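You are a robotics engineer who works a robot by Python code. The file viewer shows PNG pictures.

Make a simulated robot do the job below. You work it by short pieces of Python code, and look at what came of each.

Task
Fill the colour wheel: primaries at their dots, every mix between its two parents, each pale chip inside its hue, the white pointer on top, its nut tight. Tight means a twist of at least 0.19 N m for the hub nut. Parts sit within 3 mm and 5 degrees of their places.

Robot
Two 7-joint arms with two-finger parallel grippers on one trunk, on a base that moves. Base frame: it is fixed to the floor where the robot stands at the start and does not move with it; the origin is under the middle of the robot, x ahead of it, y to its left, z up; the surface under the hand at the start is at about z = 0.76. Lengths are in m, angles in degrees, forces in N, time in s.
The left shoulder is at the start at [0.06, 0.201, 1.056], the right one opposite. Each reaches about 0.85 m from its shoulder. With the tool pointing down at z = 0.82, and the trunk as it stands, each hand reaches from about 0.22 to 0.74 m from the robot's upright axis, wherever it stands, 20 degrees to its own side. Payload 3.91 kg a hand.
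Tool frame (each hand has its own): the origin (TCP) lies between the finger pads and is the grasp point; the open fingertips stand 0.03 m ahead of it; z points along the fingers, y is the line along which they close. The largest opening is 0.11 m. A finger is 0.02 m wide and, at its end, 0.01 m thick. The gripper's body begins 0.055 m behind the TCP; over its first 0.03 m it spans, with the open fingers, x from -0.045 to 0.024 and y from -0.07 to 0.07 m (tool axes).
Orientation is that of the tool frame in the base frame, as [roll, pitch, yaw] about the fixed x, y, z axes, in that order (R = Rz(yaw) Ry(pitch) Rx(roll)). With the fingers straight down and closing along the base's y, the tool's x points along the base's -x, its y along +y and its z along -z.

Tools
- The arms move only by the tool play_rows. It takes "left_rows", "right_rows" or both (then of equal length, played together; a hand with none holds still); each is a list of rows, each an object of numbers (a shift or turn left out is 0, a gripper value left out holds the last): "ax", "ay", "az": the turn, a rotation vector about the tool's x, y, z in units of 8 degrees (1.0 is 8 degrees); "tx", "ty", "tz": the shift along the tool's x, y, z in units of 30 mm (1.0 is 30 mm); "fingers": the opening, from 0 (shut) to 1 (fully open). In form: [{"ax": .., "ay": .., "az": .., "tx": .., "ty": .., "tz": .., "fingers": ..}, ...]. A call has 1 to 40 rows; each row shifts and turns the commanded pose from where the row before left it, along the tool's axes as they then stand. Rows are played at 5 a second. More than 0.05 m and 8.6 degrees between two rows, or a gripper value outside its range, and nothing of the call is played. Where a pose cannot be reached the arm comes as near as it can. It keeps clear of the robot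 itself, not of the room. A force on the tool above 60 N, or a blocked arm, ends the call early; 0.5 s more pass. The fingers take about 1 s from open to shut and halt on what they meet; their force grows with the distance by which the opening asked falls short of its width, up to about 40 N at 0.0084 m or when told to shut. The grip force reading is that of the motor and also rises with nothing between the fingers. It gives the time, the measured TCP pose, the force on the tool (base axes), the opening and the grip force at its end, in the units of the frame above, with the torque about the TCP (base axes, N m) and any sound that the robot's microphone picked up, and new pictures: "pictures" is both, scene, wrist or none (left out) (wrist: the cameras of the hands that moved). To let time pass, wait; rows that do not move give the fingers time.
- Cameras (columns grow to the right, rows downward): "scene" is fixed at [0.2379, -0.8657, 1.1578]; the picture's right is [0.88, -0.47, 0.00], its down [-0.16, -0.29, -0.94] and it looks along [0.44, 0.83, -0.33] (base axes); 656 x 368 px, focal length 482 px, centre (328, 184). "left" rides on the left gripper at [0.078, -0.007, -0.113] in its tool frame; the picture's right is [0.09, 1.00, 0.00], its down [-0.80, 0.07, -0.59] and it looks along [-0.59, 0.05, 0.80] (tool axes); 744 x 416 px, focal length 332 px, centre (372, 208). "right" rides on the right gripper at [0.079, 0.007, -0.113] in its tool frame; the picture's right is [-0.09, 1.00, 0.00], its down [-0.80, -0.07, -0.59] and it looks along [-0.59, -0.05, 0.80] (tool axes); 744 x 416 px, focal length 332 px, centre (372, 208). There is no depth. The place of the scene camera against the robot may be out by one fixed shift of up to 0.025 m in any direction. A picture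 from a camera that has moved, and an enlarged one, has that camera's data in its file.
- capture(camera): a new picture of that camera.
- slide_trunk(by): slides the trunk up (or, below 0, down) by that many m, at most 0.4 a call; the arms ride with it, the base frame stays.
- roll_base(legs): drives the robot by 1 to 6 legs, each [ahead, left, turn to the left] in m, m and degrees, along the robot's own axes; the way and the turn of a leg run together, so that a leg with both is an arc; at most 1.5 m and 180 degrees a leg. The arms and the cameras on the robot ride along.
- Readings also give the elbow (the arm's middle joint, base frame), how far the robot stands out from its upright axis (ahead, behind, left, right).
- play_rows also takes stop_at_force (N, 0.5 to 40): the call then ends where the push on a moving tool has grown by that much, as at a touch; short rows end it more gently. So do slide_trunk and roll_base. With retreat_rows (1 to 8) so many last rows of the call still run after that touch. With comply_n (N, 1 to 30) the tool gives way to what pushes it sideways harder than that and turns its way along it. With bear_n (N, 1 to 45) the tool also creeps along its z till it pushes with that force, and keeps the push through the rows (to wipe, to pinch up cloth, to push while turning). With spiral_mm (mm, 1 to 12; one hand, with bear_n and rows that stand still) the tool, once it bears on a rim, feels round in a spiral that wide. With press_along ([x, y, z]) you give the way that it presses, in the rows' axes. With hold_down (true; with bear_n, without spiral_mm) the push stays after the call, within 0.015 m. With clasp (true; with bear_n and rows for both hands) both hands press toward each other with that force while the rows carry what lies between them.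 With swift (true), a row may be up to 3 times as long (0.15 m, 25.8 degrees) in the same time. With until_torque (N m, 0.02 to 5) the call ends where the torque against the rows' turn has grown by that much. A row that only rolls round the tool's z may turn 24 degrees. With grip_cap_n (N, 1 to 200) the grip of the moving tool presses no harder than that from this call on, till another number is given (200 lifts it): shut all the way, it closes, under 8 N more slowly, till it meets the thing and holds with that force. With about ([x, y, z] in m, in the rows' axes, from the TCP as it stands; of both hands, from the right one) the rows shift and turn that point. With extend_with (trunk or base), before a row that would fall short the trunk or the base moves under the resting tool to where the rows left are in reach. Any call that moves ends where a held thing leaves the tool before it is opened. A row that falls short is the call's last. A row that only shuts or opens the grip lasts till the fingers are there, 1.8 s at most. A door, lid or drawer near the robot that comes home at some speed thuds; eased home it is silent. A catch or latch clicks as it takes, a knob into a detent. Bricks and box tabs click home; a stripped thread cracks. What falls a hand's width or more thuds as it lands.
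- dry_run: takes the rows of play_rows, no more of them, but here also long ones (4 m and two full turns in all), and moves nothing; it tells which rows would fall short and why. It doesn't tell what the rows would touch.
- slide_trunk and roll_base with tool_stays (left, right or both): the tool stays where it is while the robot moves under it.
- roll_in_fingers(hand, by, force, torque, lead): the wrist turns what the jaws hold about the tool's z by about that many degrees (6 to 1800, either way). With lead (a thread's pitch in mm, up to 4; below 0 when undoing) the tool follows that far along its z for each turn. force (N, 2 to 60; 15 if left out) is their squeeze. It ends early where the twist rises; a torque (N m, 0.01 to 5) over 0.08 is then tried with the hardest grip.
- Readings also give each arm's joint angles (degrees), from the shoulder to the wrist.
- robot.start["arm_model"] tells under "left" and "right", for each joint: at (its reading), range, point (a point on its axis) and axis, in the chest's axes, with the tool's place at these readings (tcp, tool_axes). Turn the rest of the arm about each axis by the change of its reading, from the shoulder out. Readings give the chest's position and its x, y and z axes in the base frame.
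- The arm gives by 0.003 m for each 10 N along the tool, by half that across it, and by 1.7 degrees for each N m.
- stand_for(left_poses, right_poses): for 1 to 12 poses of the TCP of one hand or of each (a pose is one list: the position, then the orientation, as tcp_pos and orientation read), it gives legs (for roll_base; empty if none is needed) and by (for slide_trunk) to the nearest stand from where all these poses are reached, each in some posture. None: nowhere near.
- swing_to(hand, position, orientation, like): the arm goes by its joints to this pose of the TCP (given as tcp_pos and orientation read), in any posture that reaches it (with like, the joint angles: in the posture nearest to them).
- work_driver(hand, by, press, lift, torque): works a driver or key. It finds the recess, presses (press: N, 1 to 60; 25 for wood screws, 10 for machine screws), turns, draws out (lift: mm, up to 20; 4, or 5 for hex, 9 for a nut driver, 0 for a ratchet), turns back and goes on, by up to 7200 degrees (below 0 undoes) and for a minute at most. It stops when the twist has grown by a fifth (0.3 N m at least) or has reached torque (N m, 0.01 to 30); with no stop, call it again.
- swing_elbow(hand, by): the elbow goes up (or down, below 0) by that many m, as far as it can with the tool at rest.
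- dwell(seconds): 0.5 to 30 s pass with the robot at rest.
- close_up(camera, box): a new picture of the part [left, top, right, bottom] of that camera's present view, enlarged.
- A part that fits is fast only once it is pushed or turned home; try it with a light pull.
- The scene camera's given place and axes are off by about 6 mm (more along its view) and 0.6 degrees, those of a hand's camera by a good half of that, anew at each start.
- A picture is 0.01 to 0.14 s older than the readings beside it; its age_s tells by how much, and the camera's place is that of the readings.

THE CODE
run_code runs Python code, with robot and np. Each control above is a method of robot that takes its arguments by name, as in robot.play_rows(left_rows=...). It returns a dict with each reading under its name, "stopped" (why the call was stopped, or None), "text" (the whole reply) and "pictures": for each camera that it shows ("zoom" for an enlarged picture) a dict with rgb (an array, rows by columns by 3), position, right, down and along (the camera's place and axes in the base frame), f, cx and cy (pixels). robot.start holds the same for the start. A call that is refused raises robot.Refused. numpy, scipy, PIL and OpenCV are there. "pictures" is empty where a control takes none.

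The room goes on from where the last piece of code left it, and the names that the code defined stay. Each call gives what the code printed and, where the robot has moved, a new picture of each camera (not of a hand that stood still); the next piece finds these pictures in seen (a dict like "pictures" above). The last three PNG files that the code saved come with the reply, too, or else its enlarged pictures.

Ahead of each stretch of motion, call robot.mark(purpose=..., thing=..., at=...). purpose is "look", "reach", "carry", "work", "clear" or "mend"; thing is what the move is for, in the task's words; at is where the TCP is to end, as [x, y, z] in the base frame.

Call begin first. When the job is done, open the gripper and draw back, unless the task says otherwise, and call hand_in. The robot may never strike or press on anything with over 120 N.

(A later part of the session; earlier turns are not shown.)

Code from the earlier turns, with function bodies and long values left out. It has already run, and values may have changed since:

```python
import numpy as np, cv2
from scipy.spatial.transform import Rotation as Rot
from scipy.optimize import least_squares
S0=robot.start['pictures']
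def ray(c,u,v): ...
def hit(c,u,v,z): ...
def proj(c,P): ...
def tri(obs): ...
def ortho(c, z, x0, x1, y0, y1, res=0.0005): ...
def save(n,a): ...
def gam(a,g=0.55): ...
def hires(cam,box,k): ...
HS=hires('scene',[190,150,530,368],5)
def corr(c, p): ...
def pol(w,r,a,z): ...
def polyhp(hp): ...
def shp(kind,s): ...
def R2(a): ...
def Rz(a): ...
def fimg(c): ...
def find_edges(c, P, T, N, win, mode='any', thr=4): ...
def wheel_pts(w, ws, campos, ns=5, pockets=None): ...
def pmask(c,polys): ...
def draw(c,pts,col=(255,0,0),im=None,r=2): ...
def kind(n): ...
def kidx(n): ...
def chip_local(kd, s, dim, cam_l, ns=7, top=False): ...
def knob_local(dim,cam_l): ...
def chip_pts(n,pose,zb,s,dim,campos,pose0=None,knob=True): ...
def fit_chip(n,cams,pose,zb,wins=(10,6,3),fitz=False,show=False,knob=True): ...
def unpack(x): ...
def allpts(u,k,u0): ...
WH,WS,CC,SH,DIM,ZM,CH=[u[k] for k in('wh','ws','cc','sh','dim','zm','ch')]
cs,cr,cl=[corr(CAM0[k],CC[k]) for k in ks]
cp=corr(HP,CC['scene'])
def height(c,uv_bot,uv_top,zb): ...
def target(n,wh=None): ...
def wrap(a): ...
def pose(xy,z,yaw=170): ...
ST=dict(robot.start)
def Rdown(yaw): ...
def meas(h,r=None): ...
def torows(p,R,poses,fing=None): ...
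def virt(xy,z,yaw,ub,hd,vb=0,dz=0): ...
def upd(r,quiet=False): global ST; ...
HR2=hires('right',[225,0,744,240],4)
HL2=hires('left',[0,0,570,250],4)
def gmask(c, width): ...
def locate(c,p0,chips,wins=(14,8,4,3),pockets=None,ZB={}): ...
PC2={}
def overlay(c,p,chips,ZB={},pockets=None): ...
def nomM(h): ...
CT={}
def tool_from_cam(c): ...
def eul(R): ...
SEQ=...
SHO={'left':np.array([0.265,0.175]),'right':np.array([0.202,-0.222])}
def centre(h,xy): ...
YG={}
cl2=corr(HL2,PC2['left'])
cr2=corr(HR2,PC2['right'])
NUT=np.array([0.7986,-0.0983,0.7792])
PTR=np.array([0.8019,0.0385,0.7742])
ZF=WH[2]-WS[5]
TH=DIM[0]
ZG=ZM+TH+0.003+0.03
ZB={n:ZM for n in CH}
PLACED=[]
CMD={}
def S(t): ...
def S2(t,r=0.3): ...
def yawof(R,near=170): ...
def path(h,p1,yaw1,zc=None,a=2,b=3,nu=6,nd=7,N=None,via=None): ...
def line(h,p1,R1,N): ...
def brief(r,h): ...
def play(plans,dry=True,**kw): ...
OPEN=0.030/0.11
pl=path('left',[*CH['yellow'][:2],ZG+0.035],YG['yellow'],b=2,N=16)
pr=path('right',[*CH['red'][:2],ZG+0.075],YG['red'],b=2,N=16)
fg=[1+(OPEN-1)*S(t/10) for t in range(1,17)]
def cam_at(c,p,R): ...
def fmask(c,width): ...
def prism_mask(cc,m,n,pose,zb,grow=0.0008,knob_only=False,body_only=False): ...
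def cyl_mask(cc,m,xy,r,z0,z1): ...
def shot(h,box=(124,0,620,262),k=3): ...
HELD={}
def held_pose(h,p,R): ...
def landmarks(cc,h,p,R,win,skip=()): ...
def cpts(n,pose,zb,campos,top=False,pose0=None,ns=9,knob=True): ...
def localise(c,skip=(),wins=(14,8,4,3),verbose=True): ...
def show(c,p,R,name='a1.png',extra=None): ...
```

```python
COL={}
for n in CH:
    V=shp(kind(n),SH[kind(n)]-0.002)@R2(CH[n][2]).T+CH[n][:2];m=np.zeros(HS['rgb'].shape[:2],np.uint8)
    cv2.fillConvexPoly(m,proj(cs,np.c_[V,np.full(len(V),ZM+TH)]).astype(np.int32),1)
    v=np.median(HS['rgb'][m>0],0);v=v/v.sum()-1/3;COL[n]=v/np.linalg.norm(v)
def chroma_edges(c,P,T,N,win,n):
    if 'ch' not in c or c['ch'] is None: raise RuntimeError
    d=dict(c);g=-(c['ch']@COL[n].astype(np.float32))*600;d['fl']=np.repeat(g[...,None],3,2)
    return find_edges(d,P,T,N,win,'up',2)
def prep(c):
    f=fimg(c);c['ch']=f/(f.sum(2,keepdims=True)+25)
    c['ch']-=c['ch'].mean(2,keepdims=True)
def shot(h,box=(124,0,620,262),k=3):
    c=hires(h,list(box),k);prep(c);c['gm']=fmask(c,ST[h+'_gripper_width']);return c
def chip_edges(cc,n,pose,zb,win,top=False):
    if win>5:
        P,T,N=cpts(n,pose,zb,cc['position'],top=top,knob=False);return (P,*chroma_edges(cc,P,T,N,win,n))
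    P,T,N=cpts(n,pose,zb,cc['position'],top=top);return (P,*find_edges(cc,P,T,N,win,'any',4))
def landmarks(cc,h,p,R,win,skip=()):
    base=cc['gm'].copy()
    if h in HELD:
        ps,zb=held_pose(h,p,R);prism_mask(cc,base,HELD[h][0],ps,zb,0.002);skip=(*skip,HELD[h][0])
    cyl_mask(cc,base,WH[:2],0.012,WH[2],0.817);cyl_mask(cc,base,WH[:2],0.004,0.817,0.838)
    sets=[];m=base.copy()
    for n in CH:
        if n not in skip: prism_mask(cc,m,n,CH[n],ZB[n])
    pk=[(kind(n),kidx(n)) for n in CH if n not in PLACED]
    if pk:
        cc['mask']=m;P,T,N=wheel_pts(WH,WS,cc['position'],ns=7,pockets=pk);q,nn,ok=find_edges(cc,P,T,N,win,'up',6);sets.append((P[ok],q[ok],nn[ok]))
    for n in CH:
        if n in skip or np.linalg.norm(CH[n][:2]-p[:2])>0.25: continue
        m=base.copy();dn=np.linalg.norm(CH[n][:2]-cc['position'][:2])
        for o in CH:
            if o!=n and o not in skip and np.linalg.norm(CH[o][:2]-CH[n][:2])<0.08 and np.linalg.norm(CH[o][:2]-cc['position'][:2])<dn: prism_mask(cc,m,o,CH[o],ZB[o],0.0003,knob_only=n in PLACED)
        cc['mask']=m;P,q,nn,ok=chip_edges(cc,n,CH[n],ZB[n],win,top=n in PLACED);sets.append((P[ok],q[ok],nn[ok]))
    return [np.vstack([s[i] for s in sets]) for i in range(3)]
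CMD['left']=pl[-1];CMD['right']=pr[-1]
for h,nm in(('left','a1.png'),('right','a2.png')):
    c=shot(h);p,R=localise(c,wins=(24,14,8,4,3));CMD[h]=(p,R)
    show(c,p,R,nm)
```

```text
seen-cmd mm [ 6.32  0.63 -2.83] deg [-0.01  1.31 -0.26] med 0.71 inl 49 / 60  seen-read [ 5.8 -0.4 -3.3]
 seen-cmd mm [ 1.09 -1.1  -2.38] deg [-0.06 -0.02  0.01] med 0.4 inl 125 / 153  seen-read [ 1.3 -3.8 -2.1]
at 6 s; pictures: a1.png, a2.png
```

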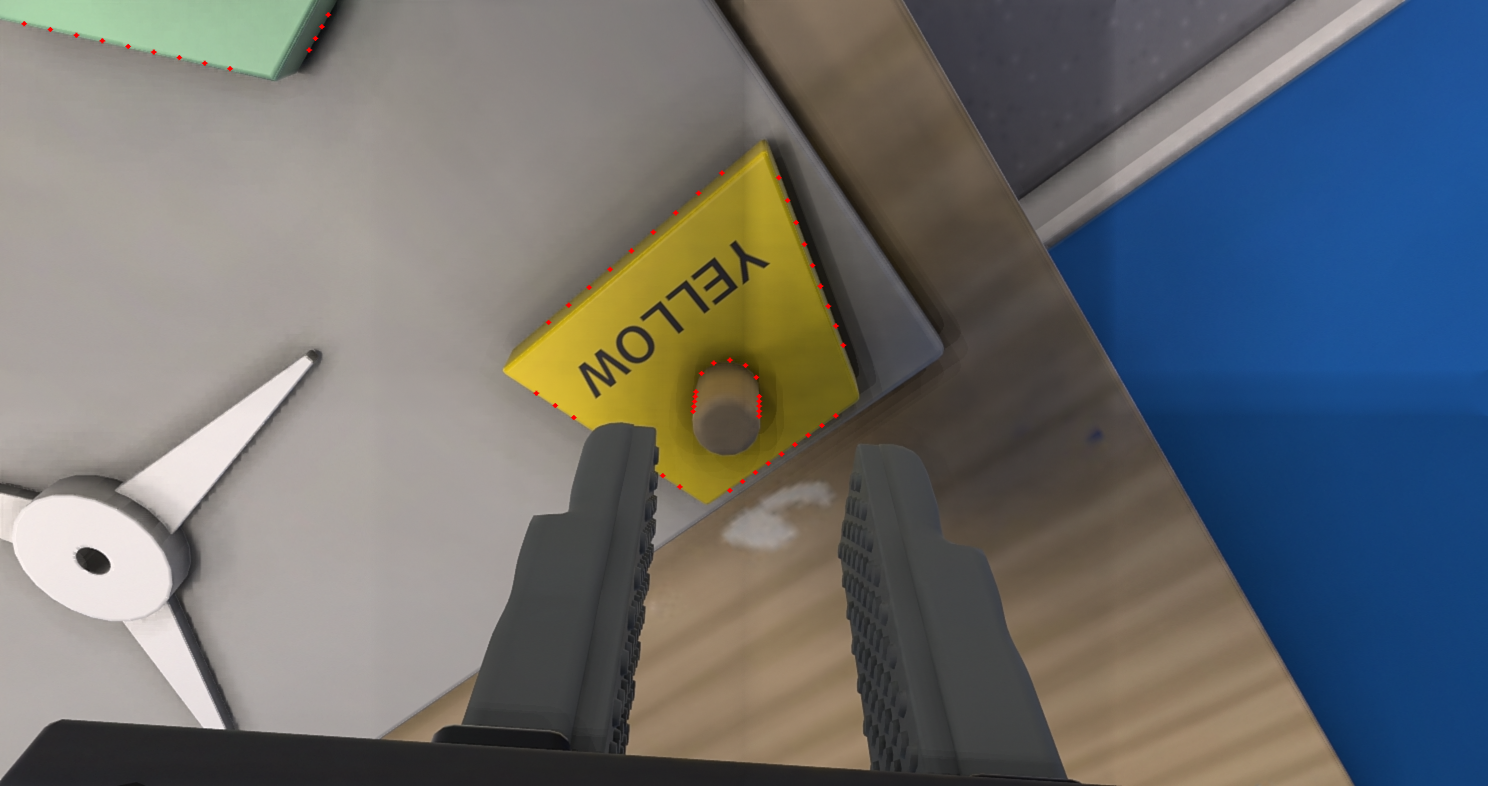

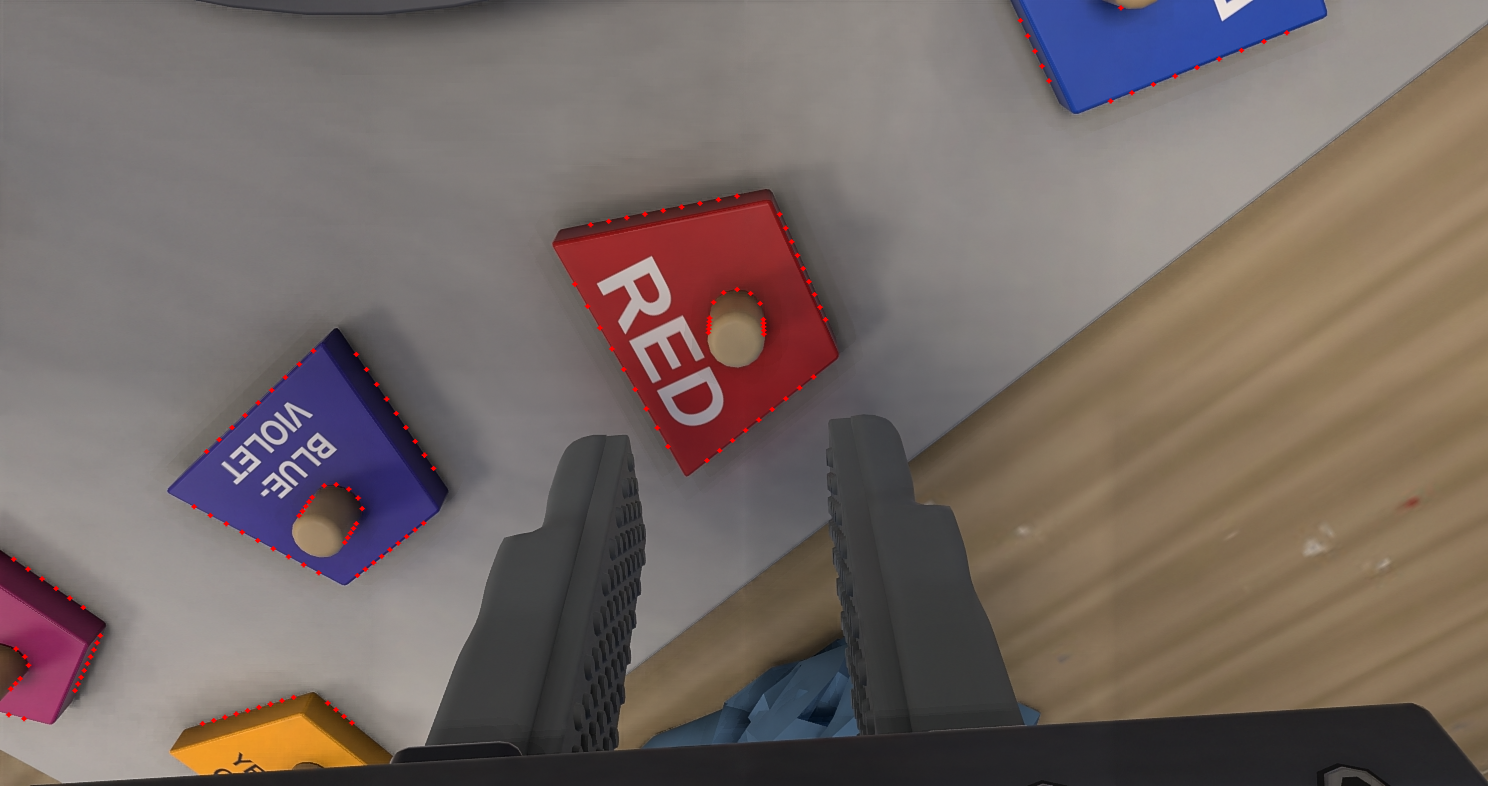

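```python
def rob(r,s): return np.sign(r)*s*np.sqrt(np.log1p((r/s)**2))
def localise(c,skip=(),wins=(24,14,8,4,3),verbose=True,sr=0.0004):
    h=c['cam'];p0,R0=CMD[h];x=np.zeros(6)
    f=lambda x:(p0+x[:3],Rot.from_rotvec(x[3:]).as_matrix()@R0)
    for win in wins:
        p,R=f(x);P,Q,NN=landmarks(cam_at(c,p,R),h,p,R,win,skip);fs=max(.8,win/4)
        k=1 if win<5 else 0.3
        s=least_squares(lambda x:np.r_[rob(((proj(cam_at(c,*f(x)),P)-Q)*NN).sum(1),fs)*k,x/[.003,.003,.001,sr,sr,sr*2]],x,x_scale=0.01);x=s.x
    p,R=f(x);c['fit']=(P,Q);e=((proj(cam_at(c,p,R),P)-Q)*NN).sum(1)
    if verbose: print(' seen-cmd mm',(x[:3]*1e3).round(2),'deg',np.degrees(x[3:]).round(2),'med',np.median(np.abs(e)).round(2),'inl',(np.abs(e)<1.2).sum(),'/',len(P),' seen-read',((p-meas(h)[0])*1e3).round(1))
    c['q']=(np.median(np.abs(e)),(np.abs(e)<1.2).sum())
    return p,R
CMD['left']=pl[-1];CMD['right']=pr[-1];CS={}
for h,nm in(('left','a1.png'),('right','a2.png')):
    c=shot(h);CS[h]=c;p,R=localise(c);
    cam=cam_at(c,p,R);print('cam seen - given',((cam['position']-c['position'])*1e3).round(1))
    show(c,p,R,nm)
    CS[h]['pose']=(p,R)
c=CS['left'];cc=cam_at(c,*c['pose']);P,T,N=cpts('yellow',CH['yellow'],ZM,cc['position'])
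im=cv2.resize(c['rgb'][120:520,480:900],None,fx=2.5,fy=2.5,interpolation=cv2.INTER_CUBIC);save('a2.png',draw(c,(proj(cc,P)-[480,120])*2.5,im=im))
```

```text
seen-cmd mm [ 4.79  0.76 -2.53] deg [-0.    0.    0.04] med 0.75 inl 43 / 58  seen-read [ 4.3 -0.2 -3. ]
cam seen - given [ 3.4 -0.3 -3.3]
 seen-cmd mm [ 1.1  -1.17 -2.24] deg [-0.   -0.    0.02] med 0.37 inl 124 / 153  seen-read [ 1.3 -3.9 -1.9]
cam seen - given [ 3.3 -2.6 -0.2]
at 6 s; pictures: a1.png, a2.png
```

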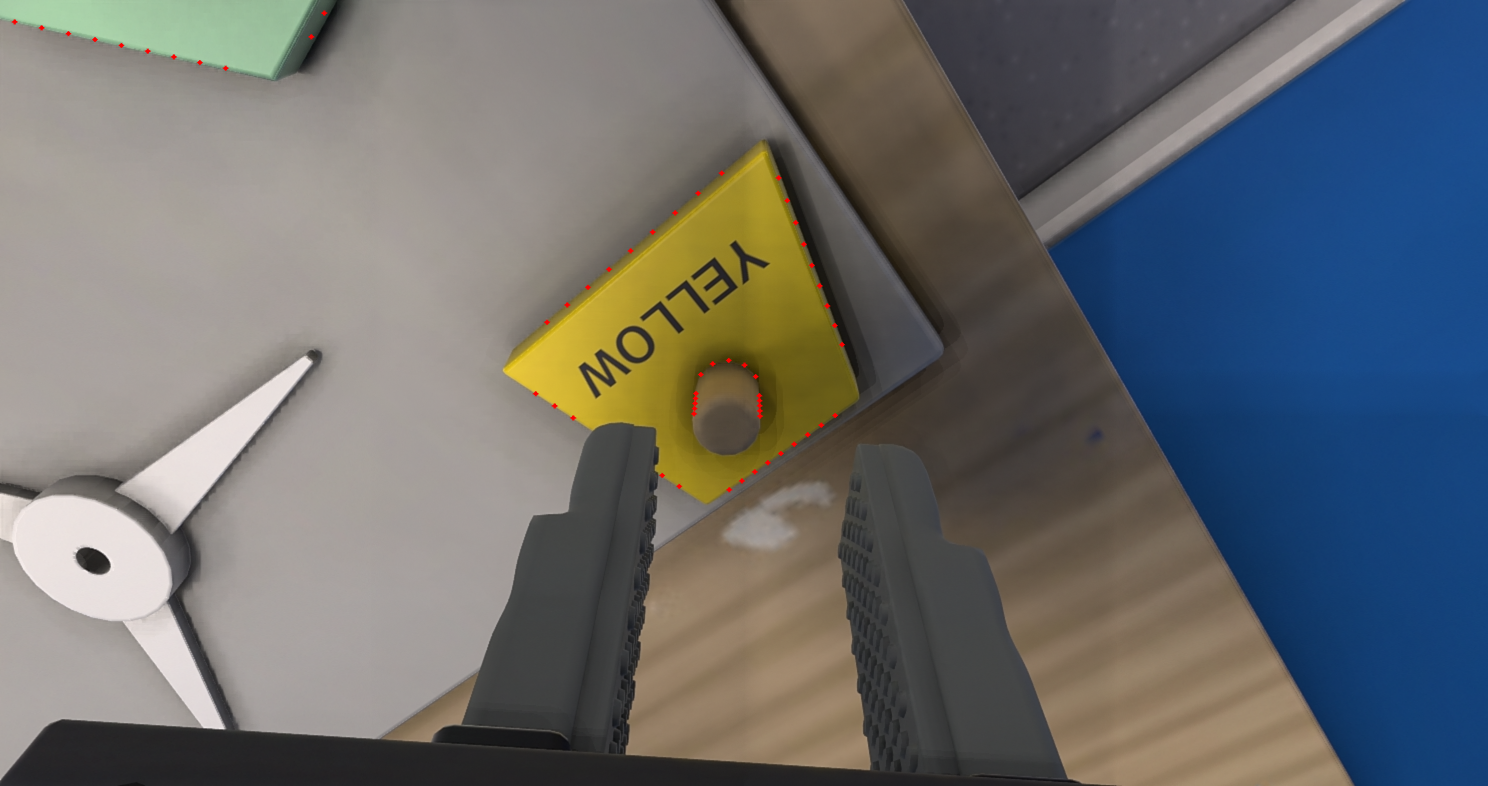

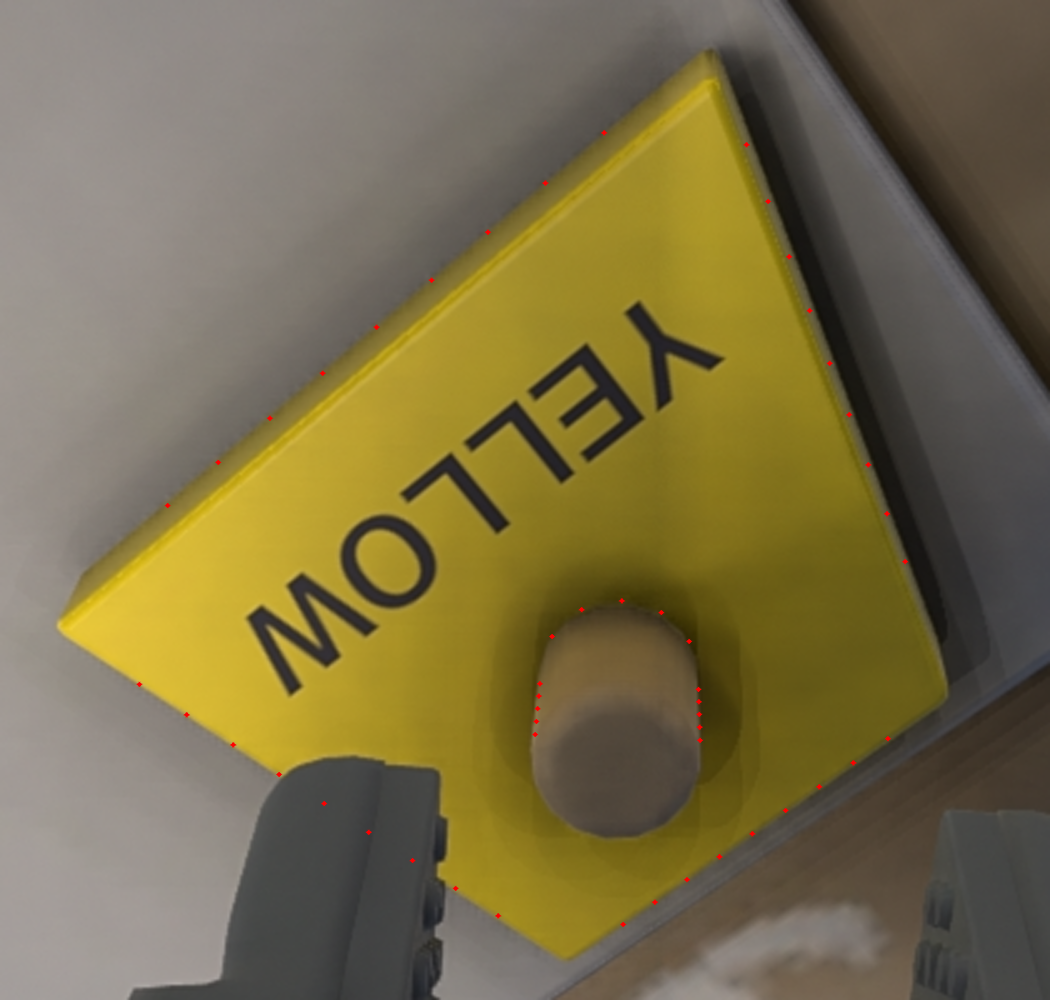

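```python
RAW={'left':pl[-1],'right':pr[-1]};OBS=[]
for c,p in((HR2,PC2['right']),(HL2,PC2['left'])):
    q=tool_from_cam(corr(c,p));OBS.append((c['cam'],q,q,c['tool'][0],1.0))
def accept(h,p,R,w=1.0):
    CMD[h]=(p,R);OBS.append((h,RAW[h],(p,R),meas(h)[0],w))
for h in CS: accept(h,*CS[h]['pose'])
SC=1.008
def play(plans,dry=True,**kw):
    args={}
    for h,(ps,fg) in plans.items():
        rows=torows(*CMD[h],ps,fg)
        for d in rows:
            for k in('tx','ty','tz'): d[k]/=SC
        args[h+'_rows']=rows
    if dry:
        d=robot.dry_run(**args)
        if not d['text'].startswith('every row is in reach'): raise RuntimeError(d['text'])
    before={h:meas(h) for h in plans}
    r=upd(robot.play_rows(**args,**kw),True)
    for h,(ps,fg) in plans.items():
        if r['stopped'] is None:
            CMD[h]=ps[-1];p,R=RAW[h]
            for d in args[h+'_rows']:
                p=p+R@np.array([d['tx'],d['ty'],d['tz']])*.03;R=R@Rot.from_rotvec(np.radians(8*np.array([d['ax'],d['ay'],d['az']]))).as_matrix()
            RAW[h]=(p,R)
        else:
            m=meas(h);dp=m[0]-before[h][0];dR=m[1]@before[h][1].T
            CMD[h]=(CMD[h][0]+dp,dR@CMD[h][1]);RAW[h]=(RAW[h][0]+dp,dR@RAW[h][1])
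        brief(r,h)
    return r
def brief(r,h): 
    print('t',r['clock'],h,'read',r[h+'_tcp_pos'],r[h+'_orientation'],'cmd',CMD[h][0].round(4),round(yawof(CMD[h][1]),1),'F',r[h+'_contact_force'],'w',r[h+'_gripper_width'],'g',r[h+'_grip_force'],'stop',r['stopped'],'q',r[h+'_joint angles'])
    for l in r['text'].split('\n'):
        if not l.startswith(('left_','right_','clock','trunk tr','robot x','stands out','chest','left joints allow','right joints allow')): print('   >>',l)
def descend(h,p1,R1,N,nxy):
    p0,R0=CMD[h];rv=Rot.from_matrix(R1@R0.T).as_rotvec();out=[]
    for t in range(1,N+1):
        s=S(t/nxy);out.append((np.r_[p0[:2]+s*(p1-p0)[:2],p0[2]+(p1[2]-p0[2])*S(t/N)],Rot.from_rotvec(rv*s).as_matrix()@R0))
    return out
h='left';n='yellow'
robot.mark(purpose='reach',thing='yellow chip',at=[*map(float,CH[n][:2]),float(ZG)])
ps=descend(h,np.r_[CH[n][:2],ZG],Rdown(YG[n]),5,3)
r=play({h:(ps+[ps[-1]],[None]*5+[0])},grip_cap_n=20)
G=hires('scene',[335,140,385,185],10);save('a1.png',gam(G['rgb'],.8))
c=shot(h);p,R=localise(c);show(c,p,R,'a2.png')
```

```text
t 8.5 left read [0.8768, 0.1548, 0.8124] [-179.6, -0.1, 125.2] cmd [0.8815 0.1571 0.8091] 125.0 F [0.3, 0.4, -0.4] w 0.0109 g 19.1 stop None q [8.1, 71.8, 1.2, 39.9, -22.7, 67.3, -45.1]
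 seen-cmd mm [ 0.02 -0.59 -1.36] deg [-0.   -0.    0.03] med 0.57 inl 29 / 37  seen-read [ 4.7  1.7 -4.7]
at 9 s; pictures: scene, left, a1.png, a2.png
```

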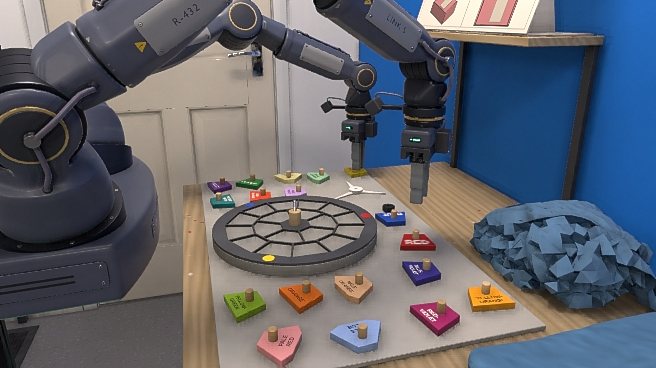

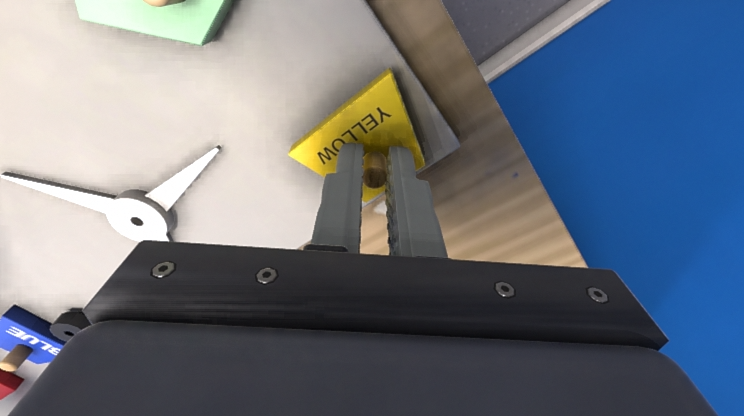

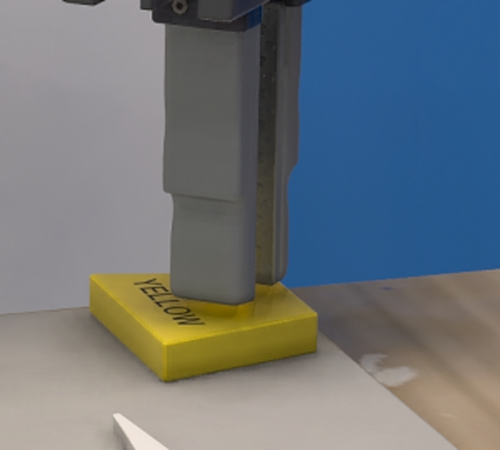

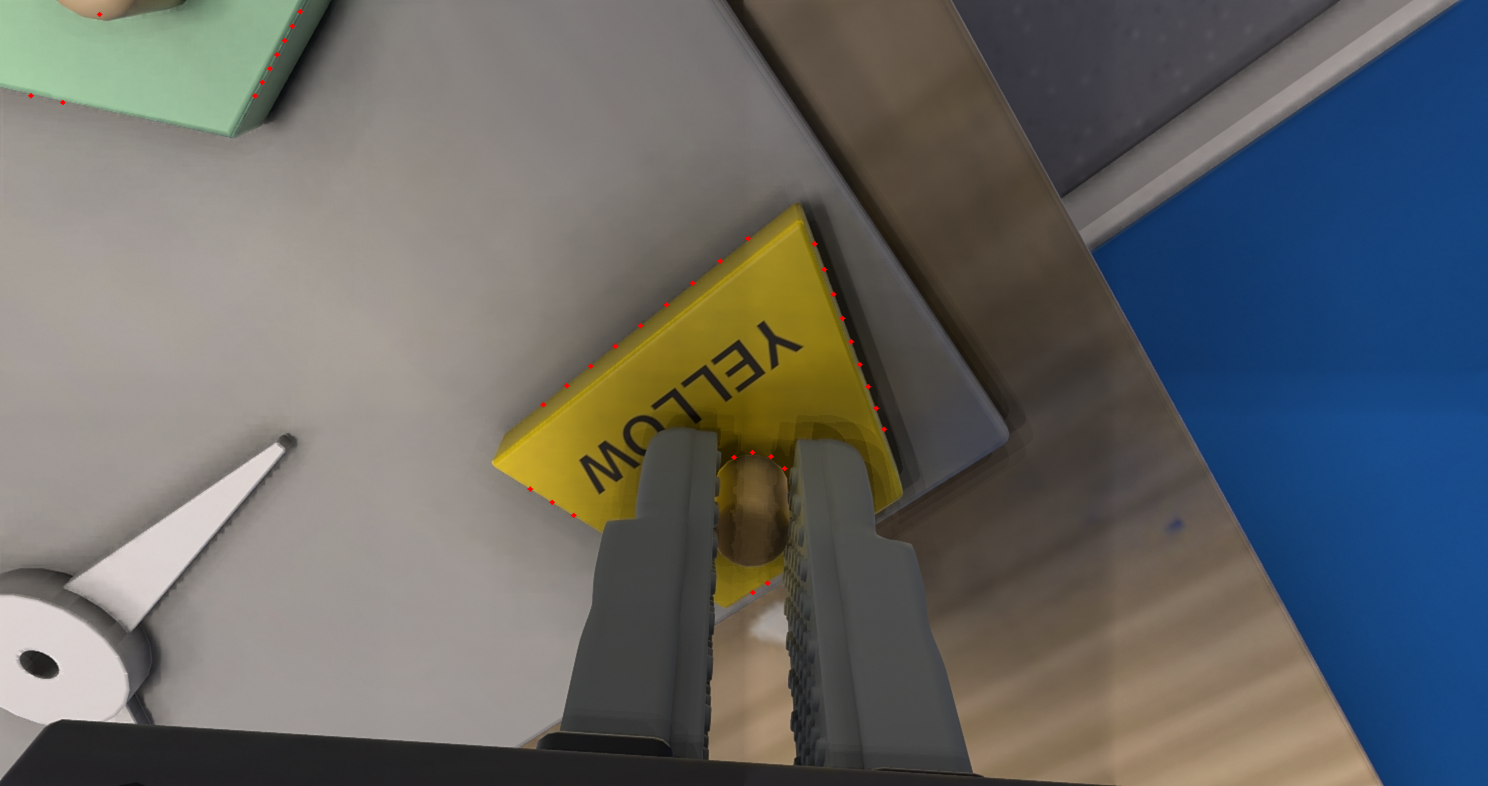

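```python
cg=corr(G,CC['scene']);im=cv2.resize(gam(G['rgb'],.8),None,fx=2,fy=2,interpolation=cv2.INTER_CUBIC)
w=0.0109/2
for dz,col in((0,(255,0,0)),):
    P=np.array([[sx*.0099,sy*y,.03] for sx in(1,0.5,0,-.5,-1) for sy in(1,-1) for y in(w+.0015,w+.0105)])@R.T+p
    draw(cg,proj(cg,P)*2,im=im,col=col)
draw(cg,proj(cg,cpts(n,CH[n],ZM,cg['position'],knob=False)[0])*2,im=im,col=(0,255,255))
save('a1.png',im);print(p,CMD[h][0])
```

```text
[0.88149873 0.1565124  0.80774485] [0.88148027 0.15710248 0.80910485]
at 9 s; pictures: a1.png
```

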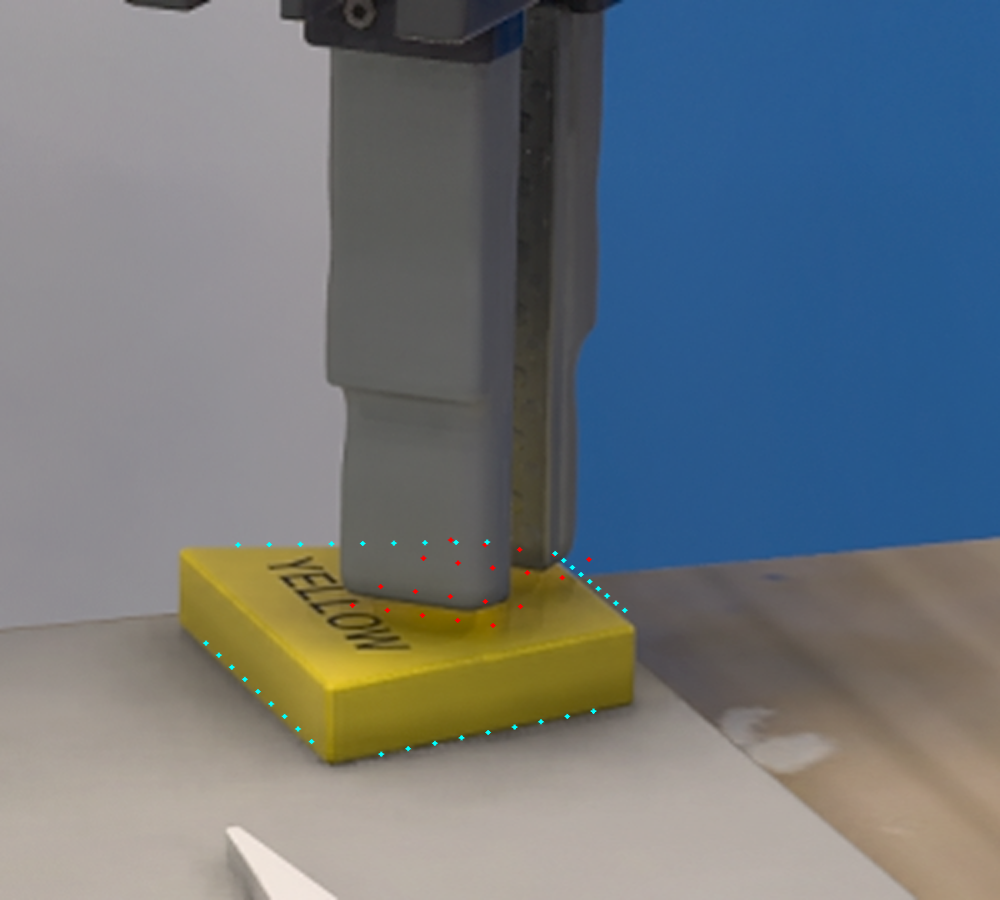

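```python
def obstacles(skip):
    O=[('stud',WH[:2],0.003,0.8378),('hub',WH[:2],0.011,0.817),('wheel',WH[:2],0.152,WH[2]),('nut',NUT[:2],0.0132,NUT[2]),('pointer',PTR[:2],0.071,PTR[2])]
    O=[o for o in O if o[0] not in skip]
    for n in CH:
        if n not in skip: O+=[(n+' knob',CH[n][:2],0.006,ZB[n]+TH+0.016),(n,CH[n][:2],0.03,ZB[n]+TH)]
    return O
def clearance(h,ps,width,skip=()):
    # least 3-D gap between fingers / held chip and the things on the table
    best=(1,None,None);ps=[CMD[h]]+ps
    if h in HELD: skip=(*skip,HELD[h][0])
    O=obstacles(skip)
    for i in range(len(ps)-1):
        for s in(0.25,.5,.75,1):
            p=ps[i][0]*(1-s)+ps[i+1][0]*s;R=ps[i][1] if s<.5 else ps[i+1][1];polys=[]
            for sg in(1,-1):
                for th,zz in((.012,.03),(.017,.005)):
                    polys.append(((np.array([[x,sg*y,zz] for x,y in((-.01,width/2),(.01,width/2),(.01,width/2+th),(-.01,width/2+th))])@R.T+p)[:,:2],p[2]-zz))
            if h in HELD and HELD[h][0] in CH:
                q,zb=held_pose(h,p,R);n=HELD[h][0];polys.append((shp(kind(n),SH[kind(n)])@R2(q[2]).T+q[:2],zb))
            for V,zb in polys:
                V=(V*1e3).astype(np.float32)
                for nm,xy,r,zt in O:
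                    d=-cv2.pointPolygonTest(V,(float(xy[0]*1e3),float(xy[1]*1e3)),True)/1e3-r
                    g=np.hypot(max(d,0),max(zb-zt,0)) if(d>0 or zb>zt) else max(d,zb-zt)
                    if g<best[0]: best=(round(g,4),nm,i)
    return best
ZC=0.895;HOV=0.0165
def tool_for(h,pose,zb,near):
    n,o,dy=HELD[h];yaw=near+wrap(np.degrees(pose[2]-dy)-near);R=Rdown(yaw)
    return np.array([pose[0],pose[1],zb])-R@o,yaw
def set_held(h,n,p,R,pose,zb):
    HELD[h]=(n,R.T@(np.array([pose[0],pose[1],zb])-p),pose[2]-np.radians(yawof(R)))
def carry(h,via=None,zc=None):
    n=HELD[h][0];T=target(n);near=yawof(CMD[h][1])+wrap(np.degrees(T[2]-CH[n][2]))
    p1,yaw=tool_for(h,T,ZF+HOV,near);ps=path(h,p1,yaw,zc or ZC,via=via)
    g=min(clearance(h,ps[:len(ps)],0.012),(1,)) ;print('rows',len(ps),'gap',g)
    assert g[0]>0.002
    robot.mark(purpose='carry',thing=n+' chip',at=[float(p1[0]),float(p1[1]),float(p1[2]-HOV)])
    return play({h:(ps,None)})
set_held(h,n,*CMD[h],CH[n],ZM);print(HELD)
r=carry(h)
```

```text
{'left': ('yellow', array([-4.01864591e-22, -5.36162742e-18,  4.37831565e-02]), np.float64(0.752643636290574))}
rows 24 gap (np.float64(0.0121), 'wheel', 23)
t 14.5 left read [0.5122, -0.1818, 0.8498] [179.9, -0.1, -175.8] cmd [ 0.5139 -0.183   0.846 ] 184.6 F [-0.8, 0.2, 0.7] w 0.0109 g 18.6 stop None q [-52.8, 59.3, -10.9, 96.5, -7.0, 39.5, 65.1]
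at 15 s; pictures: scene, left
```

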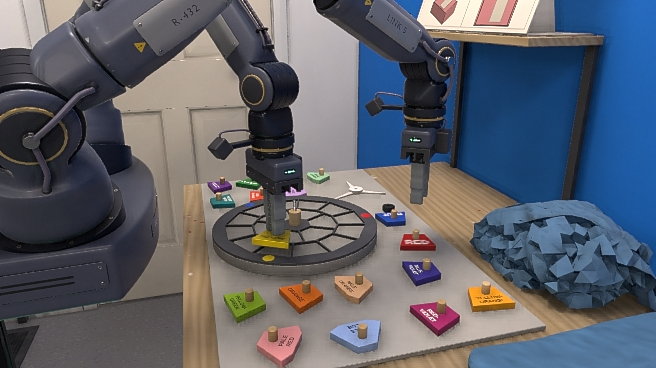

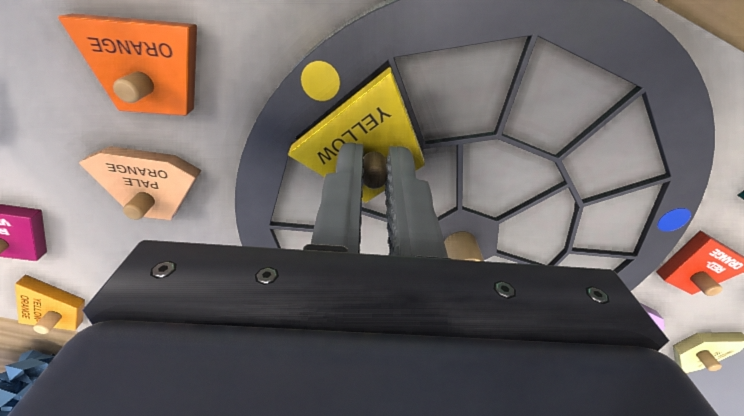

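```python
def scene_shot(P,half=0.06,k=6):
    c0=corr(S0['scene'],CC['scene']);u,v=proj(c0,P);s=481.7*half/np.linalg.norm(P-c0['position'])
    G=hires('scene',[int(u-s),int(v-s*.62),int(u+s),int(v+s*.62)],k);prep(G);return corr(G,CC['scene'])
def finger_mask(cc,p,R,width):
    m=np.zeros(cc['rgb'].shape[:2],np.uint8)
    for s in(1,-1):
        for hx,th,z1 in((.0115,.0135,.0315),(.0125,.0185,.007)):
            P=np.array([[x,s*y,z] for x in(-hx,hx) for y in(width/2-.001,width/2+th) for z in(-.06,z1)])@R.T+p
            cv2.fillConvexPoly(m,cv2.convexHull(proj(cc,P).astype(np.int32)),1)
    return m
def chip6(n,x,campos,x0,knob,top=False):
    P,T,N=cpts(n,x[:3],x[3],campos,top=top,pose0=x0[:3],ns=13,knob=knob)
    o=np.array([x[0],x[1],x[3]]);Rt=Rot.from_rotvec([x[4],x[5],0]).as_matrix()
    return (P-o)@Rt.T+o,T,N
def fit_one(n,cams,x0,sig=(.003,.003,.03,.002,.004,.004),wins=(16,8,4,3),top=False):
    x=np.array(x0,float)
    for win in wins:
        xa=x.copy();M=[]
        for cc in cams:
            P,T,N=chip6(n,x,cc['position'],xa,win<5,top)
            M.append(chroma_edges(cc,P,T,N,win,n) if win>5 else find_edges(cc,P,T,N,win,'any',5))
        fs=max(.8,win/4)
        err=lambda x:[((proj(cc,chip6(n,x,cc['position'],xa,win<5,top)[0])-q)*nn).sum(1)[ok] for cc,(q,nn,ok) in zip(cams,M)]
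        x=least_squares(lambda x:np.r_[rob(np.concatenate(err(x)),fs),(x-x0)/sig],x,x_scale=[1e-3,1e-3,.02,1e-3,.01,.01]).x
    E=err(x)
    return x,[(round(float(np.median(np.abs(e))),2) if len(e) else None,int((np.abs(e)<1.2).sum()),len(e)) for e in E],[chip6(n,x,cc['position'],xa,True,top)[0][m[2]] for cc,m in zip(cams,M)]
def others_mask(cc,m,n,xy,zb):
    d=np.linalg.norm(xy-cc['position'][:2])
    for o in CH:
        if o!=n and np.linalg.norm(CH[o][:2]-cc['position'][:2])<d and np.linalg.norm(CH[o][:2]-xy)<0.2:
            if ZB[o]+TH>zb+0.001: prism_mask(cc,m,o,CH[o],ZB[o],0.0004)
            else: prism_mask(cc,m,o,CH[o],ZB[o],0.0004,knob_only=True)
    if np.linalg.norm(WH[:2]-cc['position'][:2])<d+0.01: cyl_mask(cc,m,WH[:2],0.012,WH[2],0.817);cyl_mask(cc,m,WH[:2],0.004,0.817,0.838)
def measure(h,pics=True,sig=(.003,.003,.03,.002,.004,.004)):
    n=HELD[h][0];c=shot(h);p,R=localise(c,sr=0.002);accept(h,p,R)
    q,zb=held_pose(h,p,R);cc=cam_at(c,p,R);cc['mask']=c['gm'].copy();others_mask(cc,cc['mask'],n,q[:2],zb)
    G=scene_shot(np.r_[q[:2],zb+.008]);G['mask']=finger_mask(G,p,R,ST[h+'_gripper_width']);others_mask(G,G['mask'],n,q[:2],zb)
    x0=np.r_[q,zb,0,0];x,qual,pts=fit_one(n,[cc,G],x0,sig)
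    T=target(n);d=x[:2]-T[:2]
    print(' chip vs expected mm',((x-x0)[[0,1,3]]*1e3).round(2),'yaw',np.degrees(x[2]-x0[2]).round(2),'tilt',np.degrees(x[4:]).round(2),qual)
    print(' chip vs pocket mm',(d*1e3).round(2),'yaw',wrap(np.degrees(x[2]-T[2])).round(2),'height over floor',round((x[3]-ZF)*1e3,2))
    set_held(h,n,p,R,x[:3],x[3]);print(' in hand',(HELD[h][1]*1e3).round(2))
    if pics: show(c,p,R,'a1.png',pts[0]);save('a2.png',draw(G,proj(G,pts[1]),col=(0,255,255),r=1))
    return x,qual,c['q']
x,_,_=measure(h)
```

```text
seen-cmd mm [-1.82 -0.52  1.94] deg [ 0.11  0.21 -0.25] med 0.18 inl 242 / 252  seen-read [-0.1 -1.8 -1.9]
 chip vs expected mm [-0.01  0.01  0.66] yaw -0.61 tilt [-0.07  0.11] [(0.47, 22, 36), (0.41, 31, 37)]
 chip vs pocket mm [-1.98 -0.44] yaw -0.86 height over floor 19.1
 in hand [1.000e-02 1.000e-02 4.312e+01]
at 15 s; pictures: a1.png, a2.png
```

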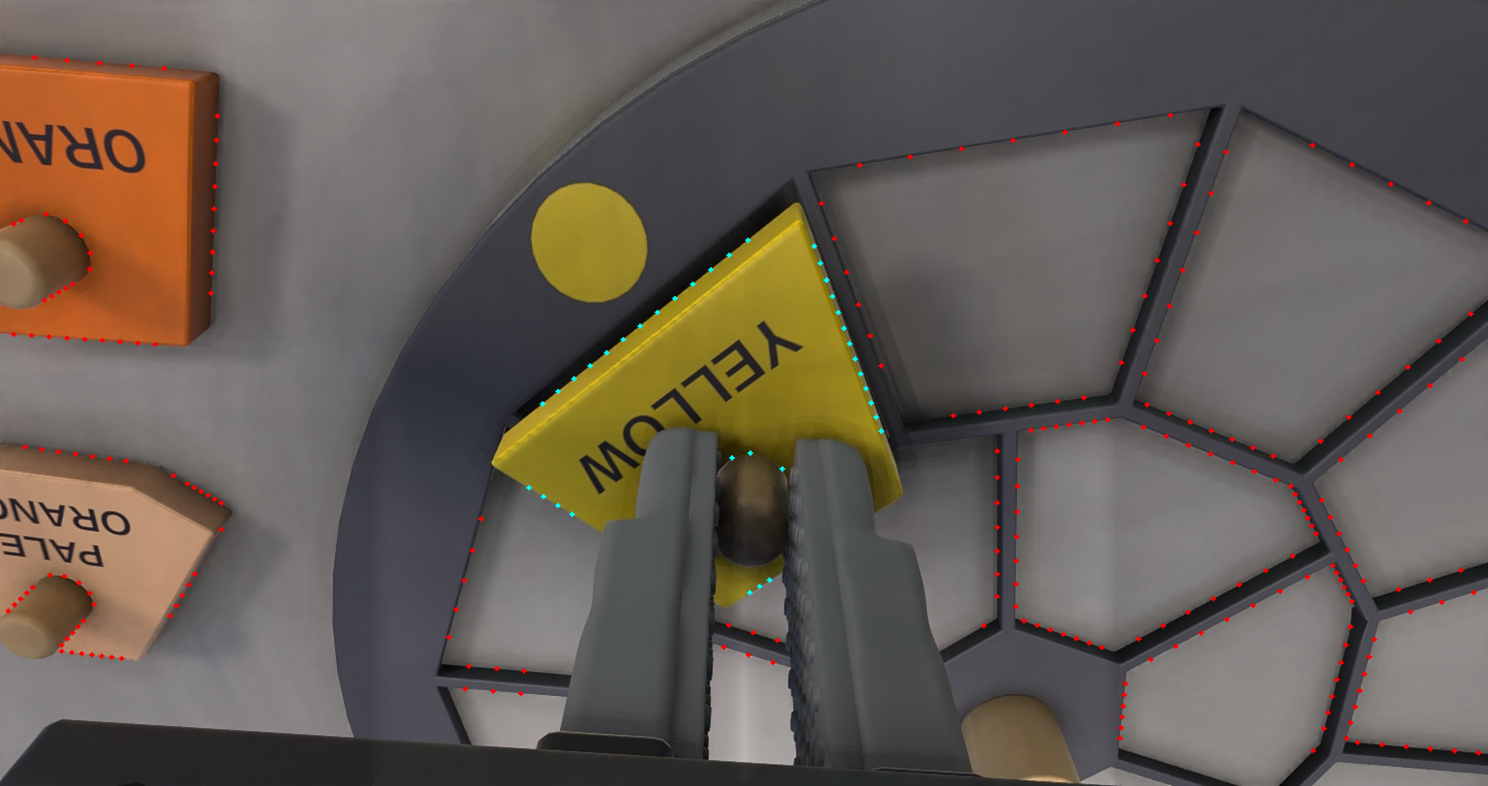

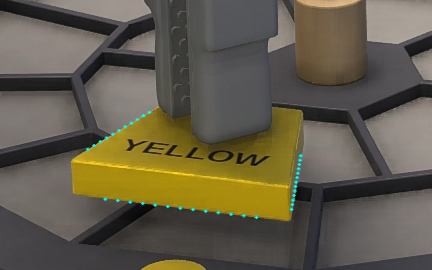

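```python
def seat(h,x,press=0.0003):
    n=HELD[h][0];T=target(n);p,R=CMD[h];o=np.array([x[0],x[1],x[3]])
    dR=Rz(np.radians(wrap(np.degrees(T[2]-x[2]))))
    p1=np.array([T[0],T[1],ZF-press])+dR@(p-o);R1=dR@R
    N=5;ps=[]
    for t,(s,sz) in enumerate(((.6,.1),(1,.3),(1,.56),(1,.82),(1,1))):
        ps.append((np.r_[p[:2]+s*(p1-p)[:2],p[2]+sz*(p1-p)[2]],Rz(s*np.radians(wrap(np.degrees(T[2]-x[2]))))@R))
    robot.mark(purpose='carry',thing=n+' chip',at=[float(v) for v in p1])
    return play({h:(ps,None)},stop_at_force=6)
r=seat(h,x)
x,_,_=measure(h)
```

```text
t 15.8 left read [0.5149, -0.1819, 0.8323] [179.8, -0.2, -174.8] cmd [ 0.5141 -0.1831  0.8285] 185.2 F [-0.6, -0.4, 4.9] w 0.0109 g 19.0 stop None q [-52.1, 62.0, -11.1, 96.1, -6.7, 37.1, 65.5]
 seen-cmd mm [-0.09 -0.4   0.19] deg [-0.01  0.1  -0.  ] med 0.16 inl 181 / 185  seen-read [-0.9 -1.6 -3.6]
 chip vs expected mm [0.12 0.   0.1 ] yaw 0.28 tilt [0.04 0.05] [(0.27, 29, 35), (0.1, 23, 24)]
 chip vs pocket mm [-0.04 -0.41] yaw 0.28 height over floor -0.01
 in hand [-0.11 -0.   43.02]
at 16 s; pictures: scene, left, a1.png, a2.png
```

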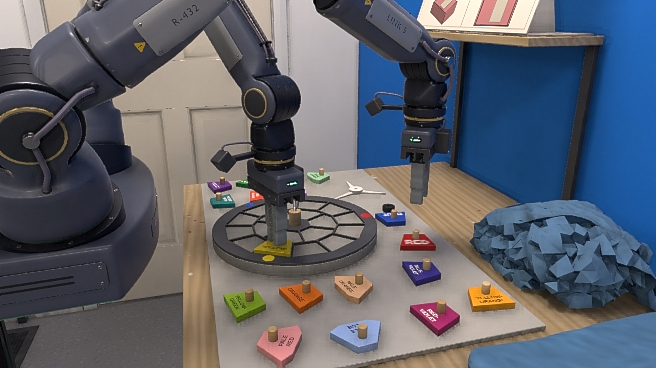

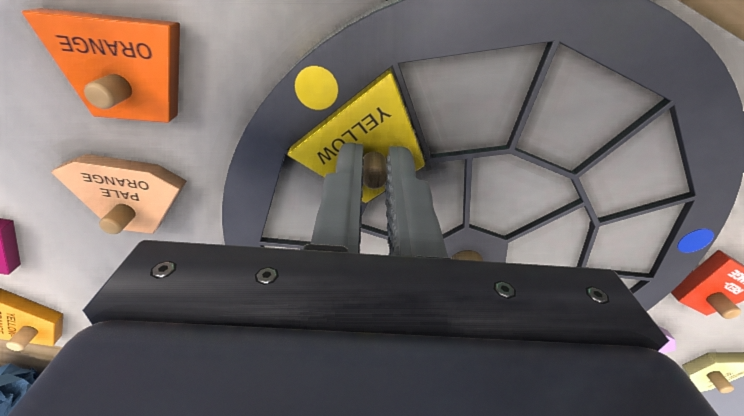

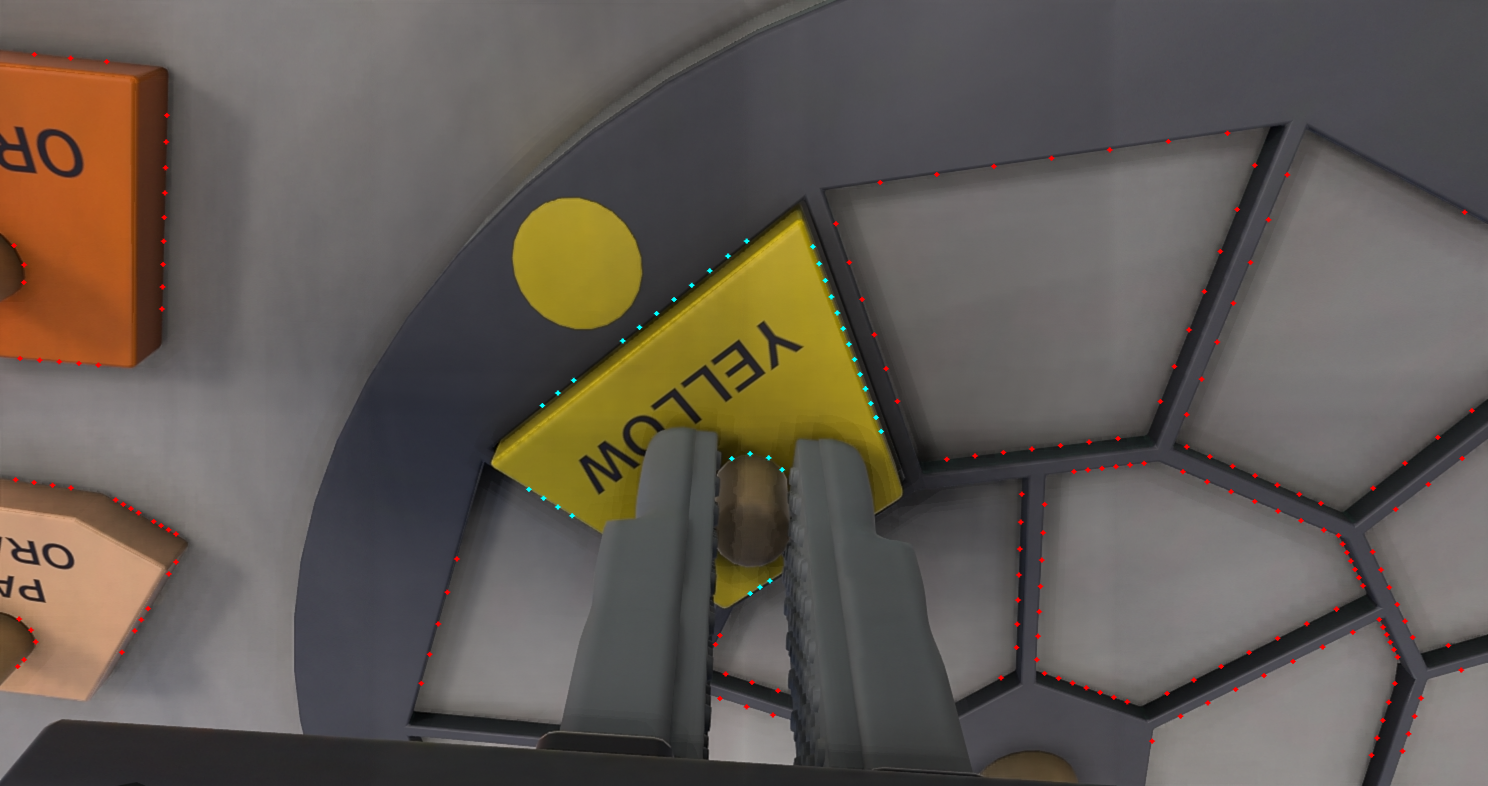

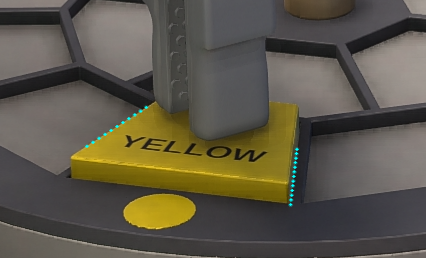

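```python
REL=0.023/0.11
def leave(h,x,nxt=None,dz=0.0,p1=None,yaw=None,zc=None,via=None,opening=OPEN,thing=None):
    n=HELD[h][0];p0=CMD[h][0]
    robot.mark(purpose='clear',thing=n+' chip',at=[float(v) for v in p0])
    r=upd(robot.play_rows(**{h+'_rows':[dict(fingers=REL)]}),True);print(' opened',r[h+'_gripper_width'],r[h+'_contact_force'],r['stopped'])
    assert r[h+'_gripper_width']>0.019
    del HELD[h];CH[n]=x[:3].copy();ZB[n]=ZF;PLACED.append(n)
    if nxt: p1=np.r_[CH[nxt][:2],ZG+dz];yaw=YG[nxt];thing=nxt+' chip'
    ps=path(h,p1,yaw,zc or 0.885,via=via);fg=[None]*len(ps)
    for i in range(4,len(ps)): fg[i]=REL+(opening-REL)*min(1,(i-3)/(1 if opening<0.3 else 4))
    g=clearance(h,ps,0.023);print('rows',len(ps),'gap',g);assert g[0]>0.0015
    robot.mark(purpose='reach' if thing else 'clear',thing=thing or n+' chip',at=[float(v) for v in p1])
    return play({h:(ps,fg)})
r=leave('left',x,'green',dz=0.04)
def grasp(h,n,N=6):
    p1=np.r_[CH[n][:2],ZG];robot.mark(purpose='reach',thing=n+' chip',at=[float(v) for v in p1])
    ps=descend(h,p1,Rdown(YG[n]),N,3)
    r=play({h:(ps+[ps[-1]],[None]*N+[0])},grip_cap_n=20)
    set_held(h,n,*CMD[h],CH[n],ZM);return r
c=shot('right');p,R=localise(c);accept('right',p,R,0.5)
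r=grasp('right','red',7)
def check_grip(h):
    n=HELD[h][0];c=shot(h,(186,20,558,228),4);p,R=CMD[h];cc=cam_at(c,p,R);cc['mask']=c['gm']
    x0=np.r_[CH[n],ZM,0,0];x,qual,pts=fit_one(n,[cc],x0,(.004,.004,.03,.0001,.0005,.0005),wins=(30,16,8,4,3))
    set_held(h,n,p,R,x[:3],x[3]);print(' grip: in hand',(HELD[h][1]*1e3).round(2),'yaw',np.degrees(x[2]-x0[2]).round(2),qual)
    return cc,pts[0]
cc,P=check_grip('right');save('a1.png',draw(cc,proj(cc,P),col=(0,255,255)))
G=scene_shot(np.r_[CH['red'][:2],.78],k=8);save('a2.png',G['rgb'])
```

```text
opened 0.0229 [-0.6, -0.1, -0.7] None
rows 20 gap (np.float64(0.0033), 'yellow', 0)
t 21.9 left read [0.6059, 0.2058, 0.8495] [-179.9, 0.0, 175.1] cmd [0.6089 0.2059 0.8491] 175.0 F [-0.2, 0.5, 1.0] w 0.0297 g 0.1 stop None q [-2.1, 32.0, -18.8, 117.1, -20.1, 28.7, 7.8]
 seen-cmd mm [ 0.03  0.03 -0.22] deg [-0.01  0.    0.01] med 0.45 inl 125 / 152  seen-read [ 2.2 -2.9 -1.5]
t 25.1 right read [0.7552, -0.2409, 0.8121] [-179.7, -0.2, 129.8] cmd [ 0.7561 -0.2441  0.8091] 130.0 F [-0.4, 0.1, -0.3] w 0.0106 g 20.0 stop None q [-8.5, 65.9, -6.6, 63.3, -17.2, 54.3, 57.5]
 grip: in hand [ 0.8  -1.03 43.77] yaw -0.06 [(0.06, 21, 25)]
at 25 s; pictures: scene, right, left, a1.png, a2.png
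```

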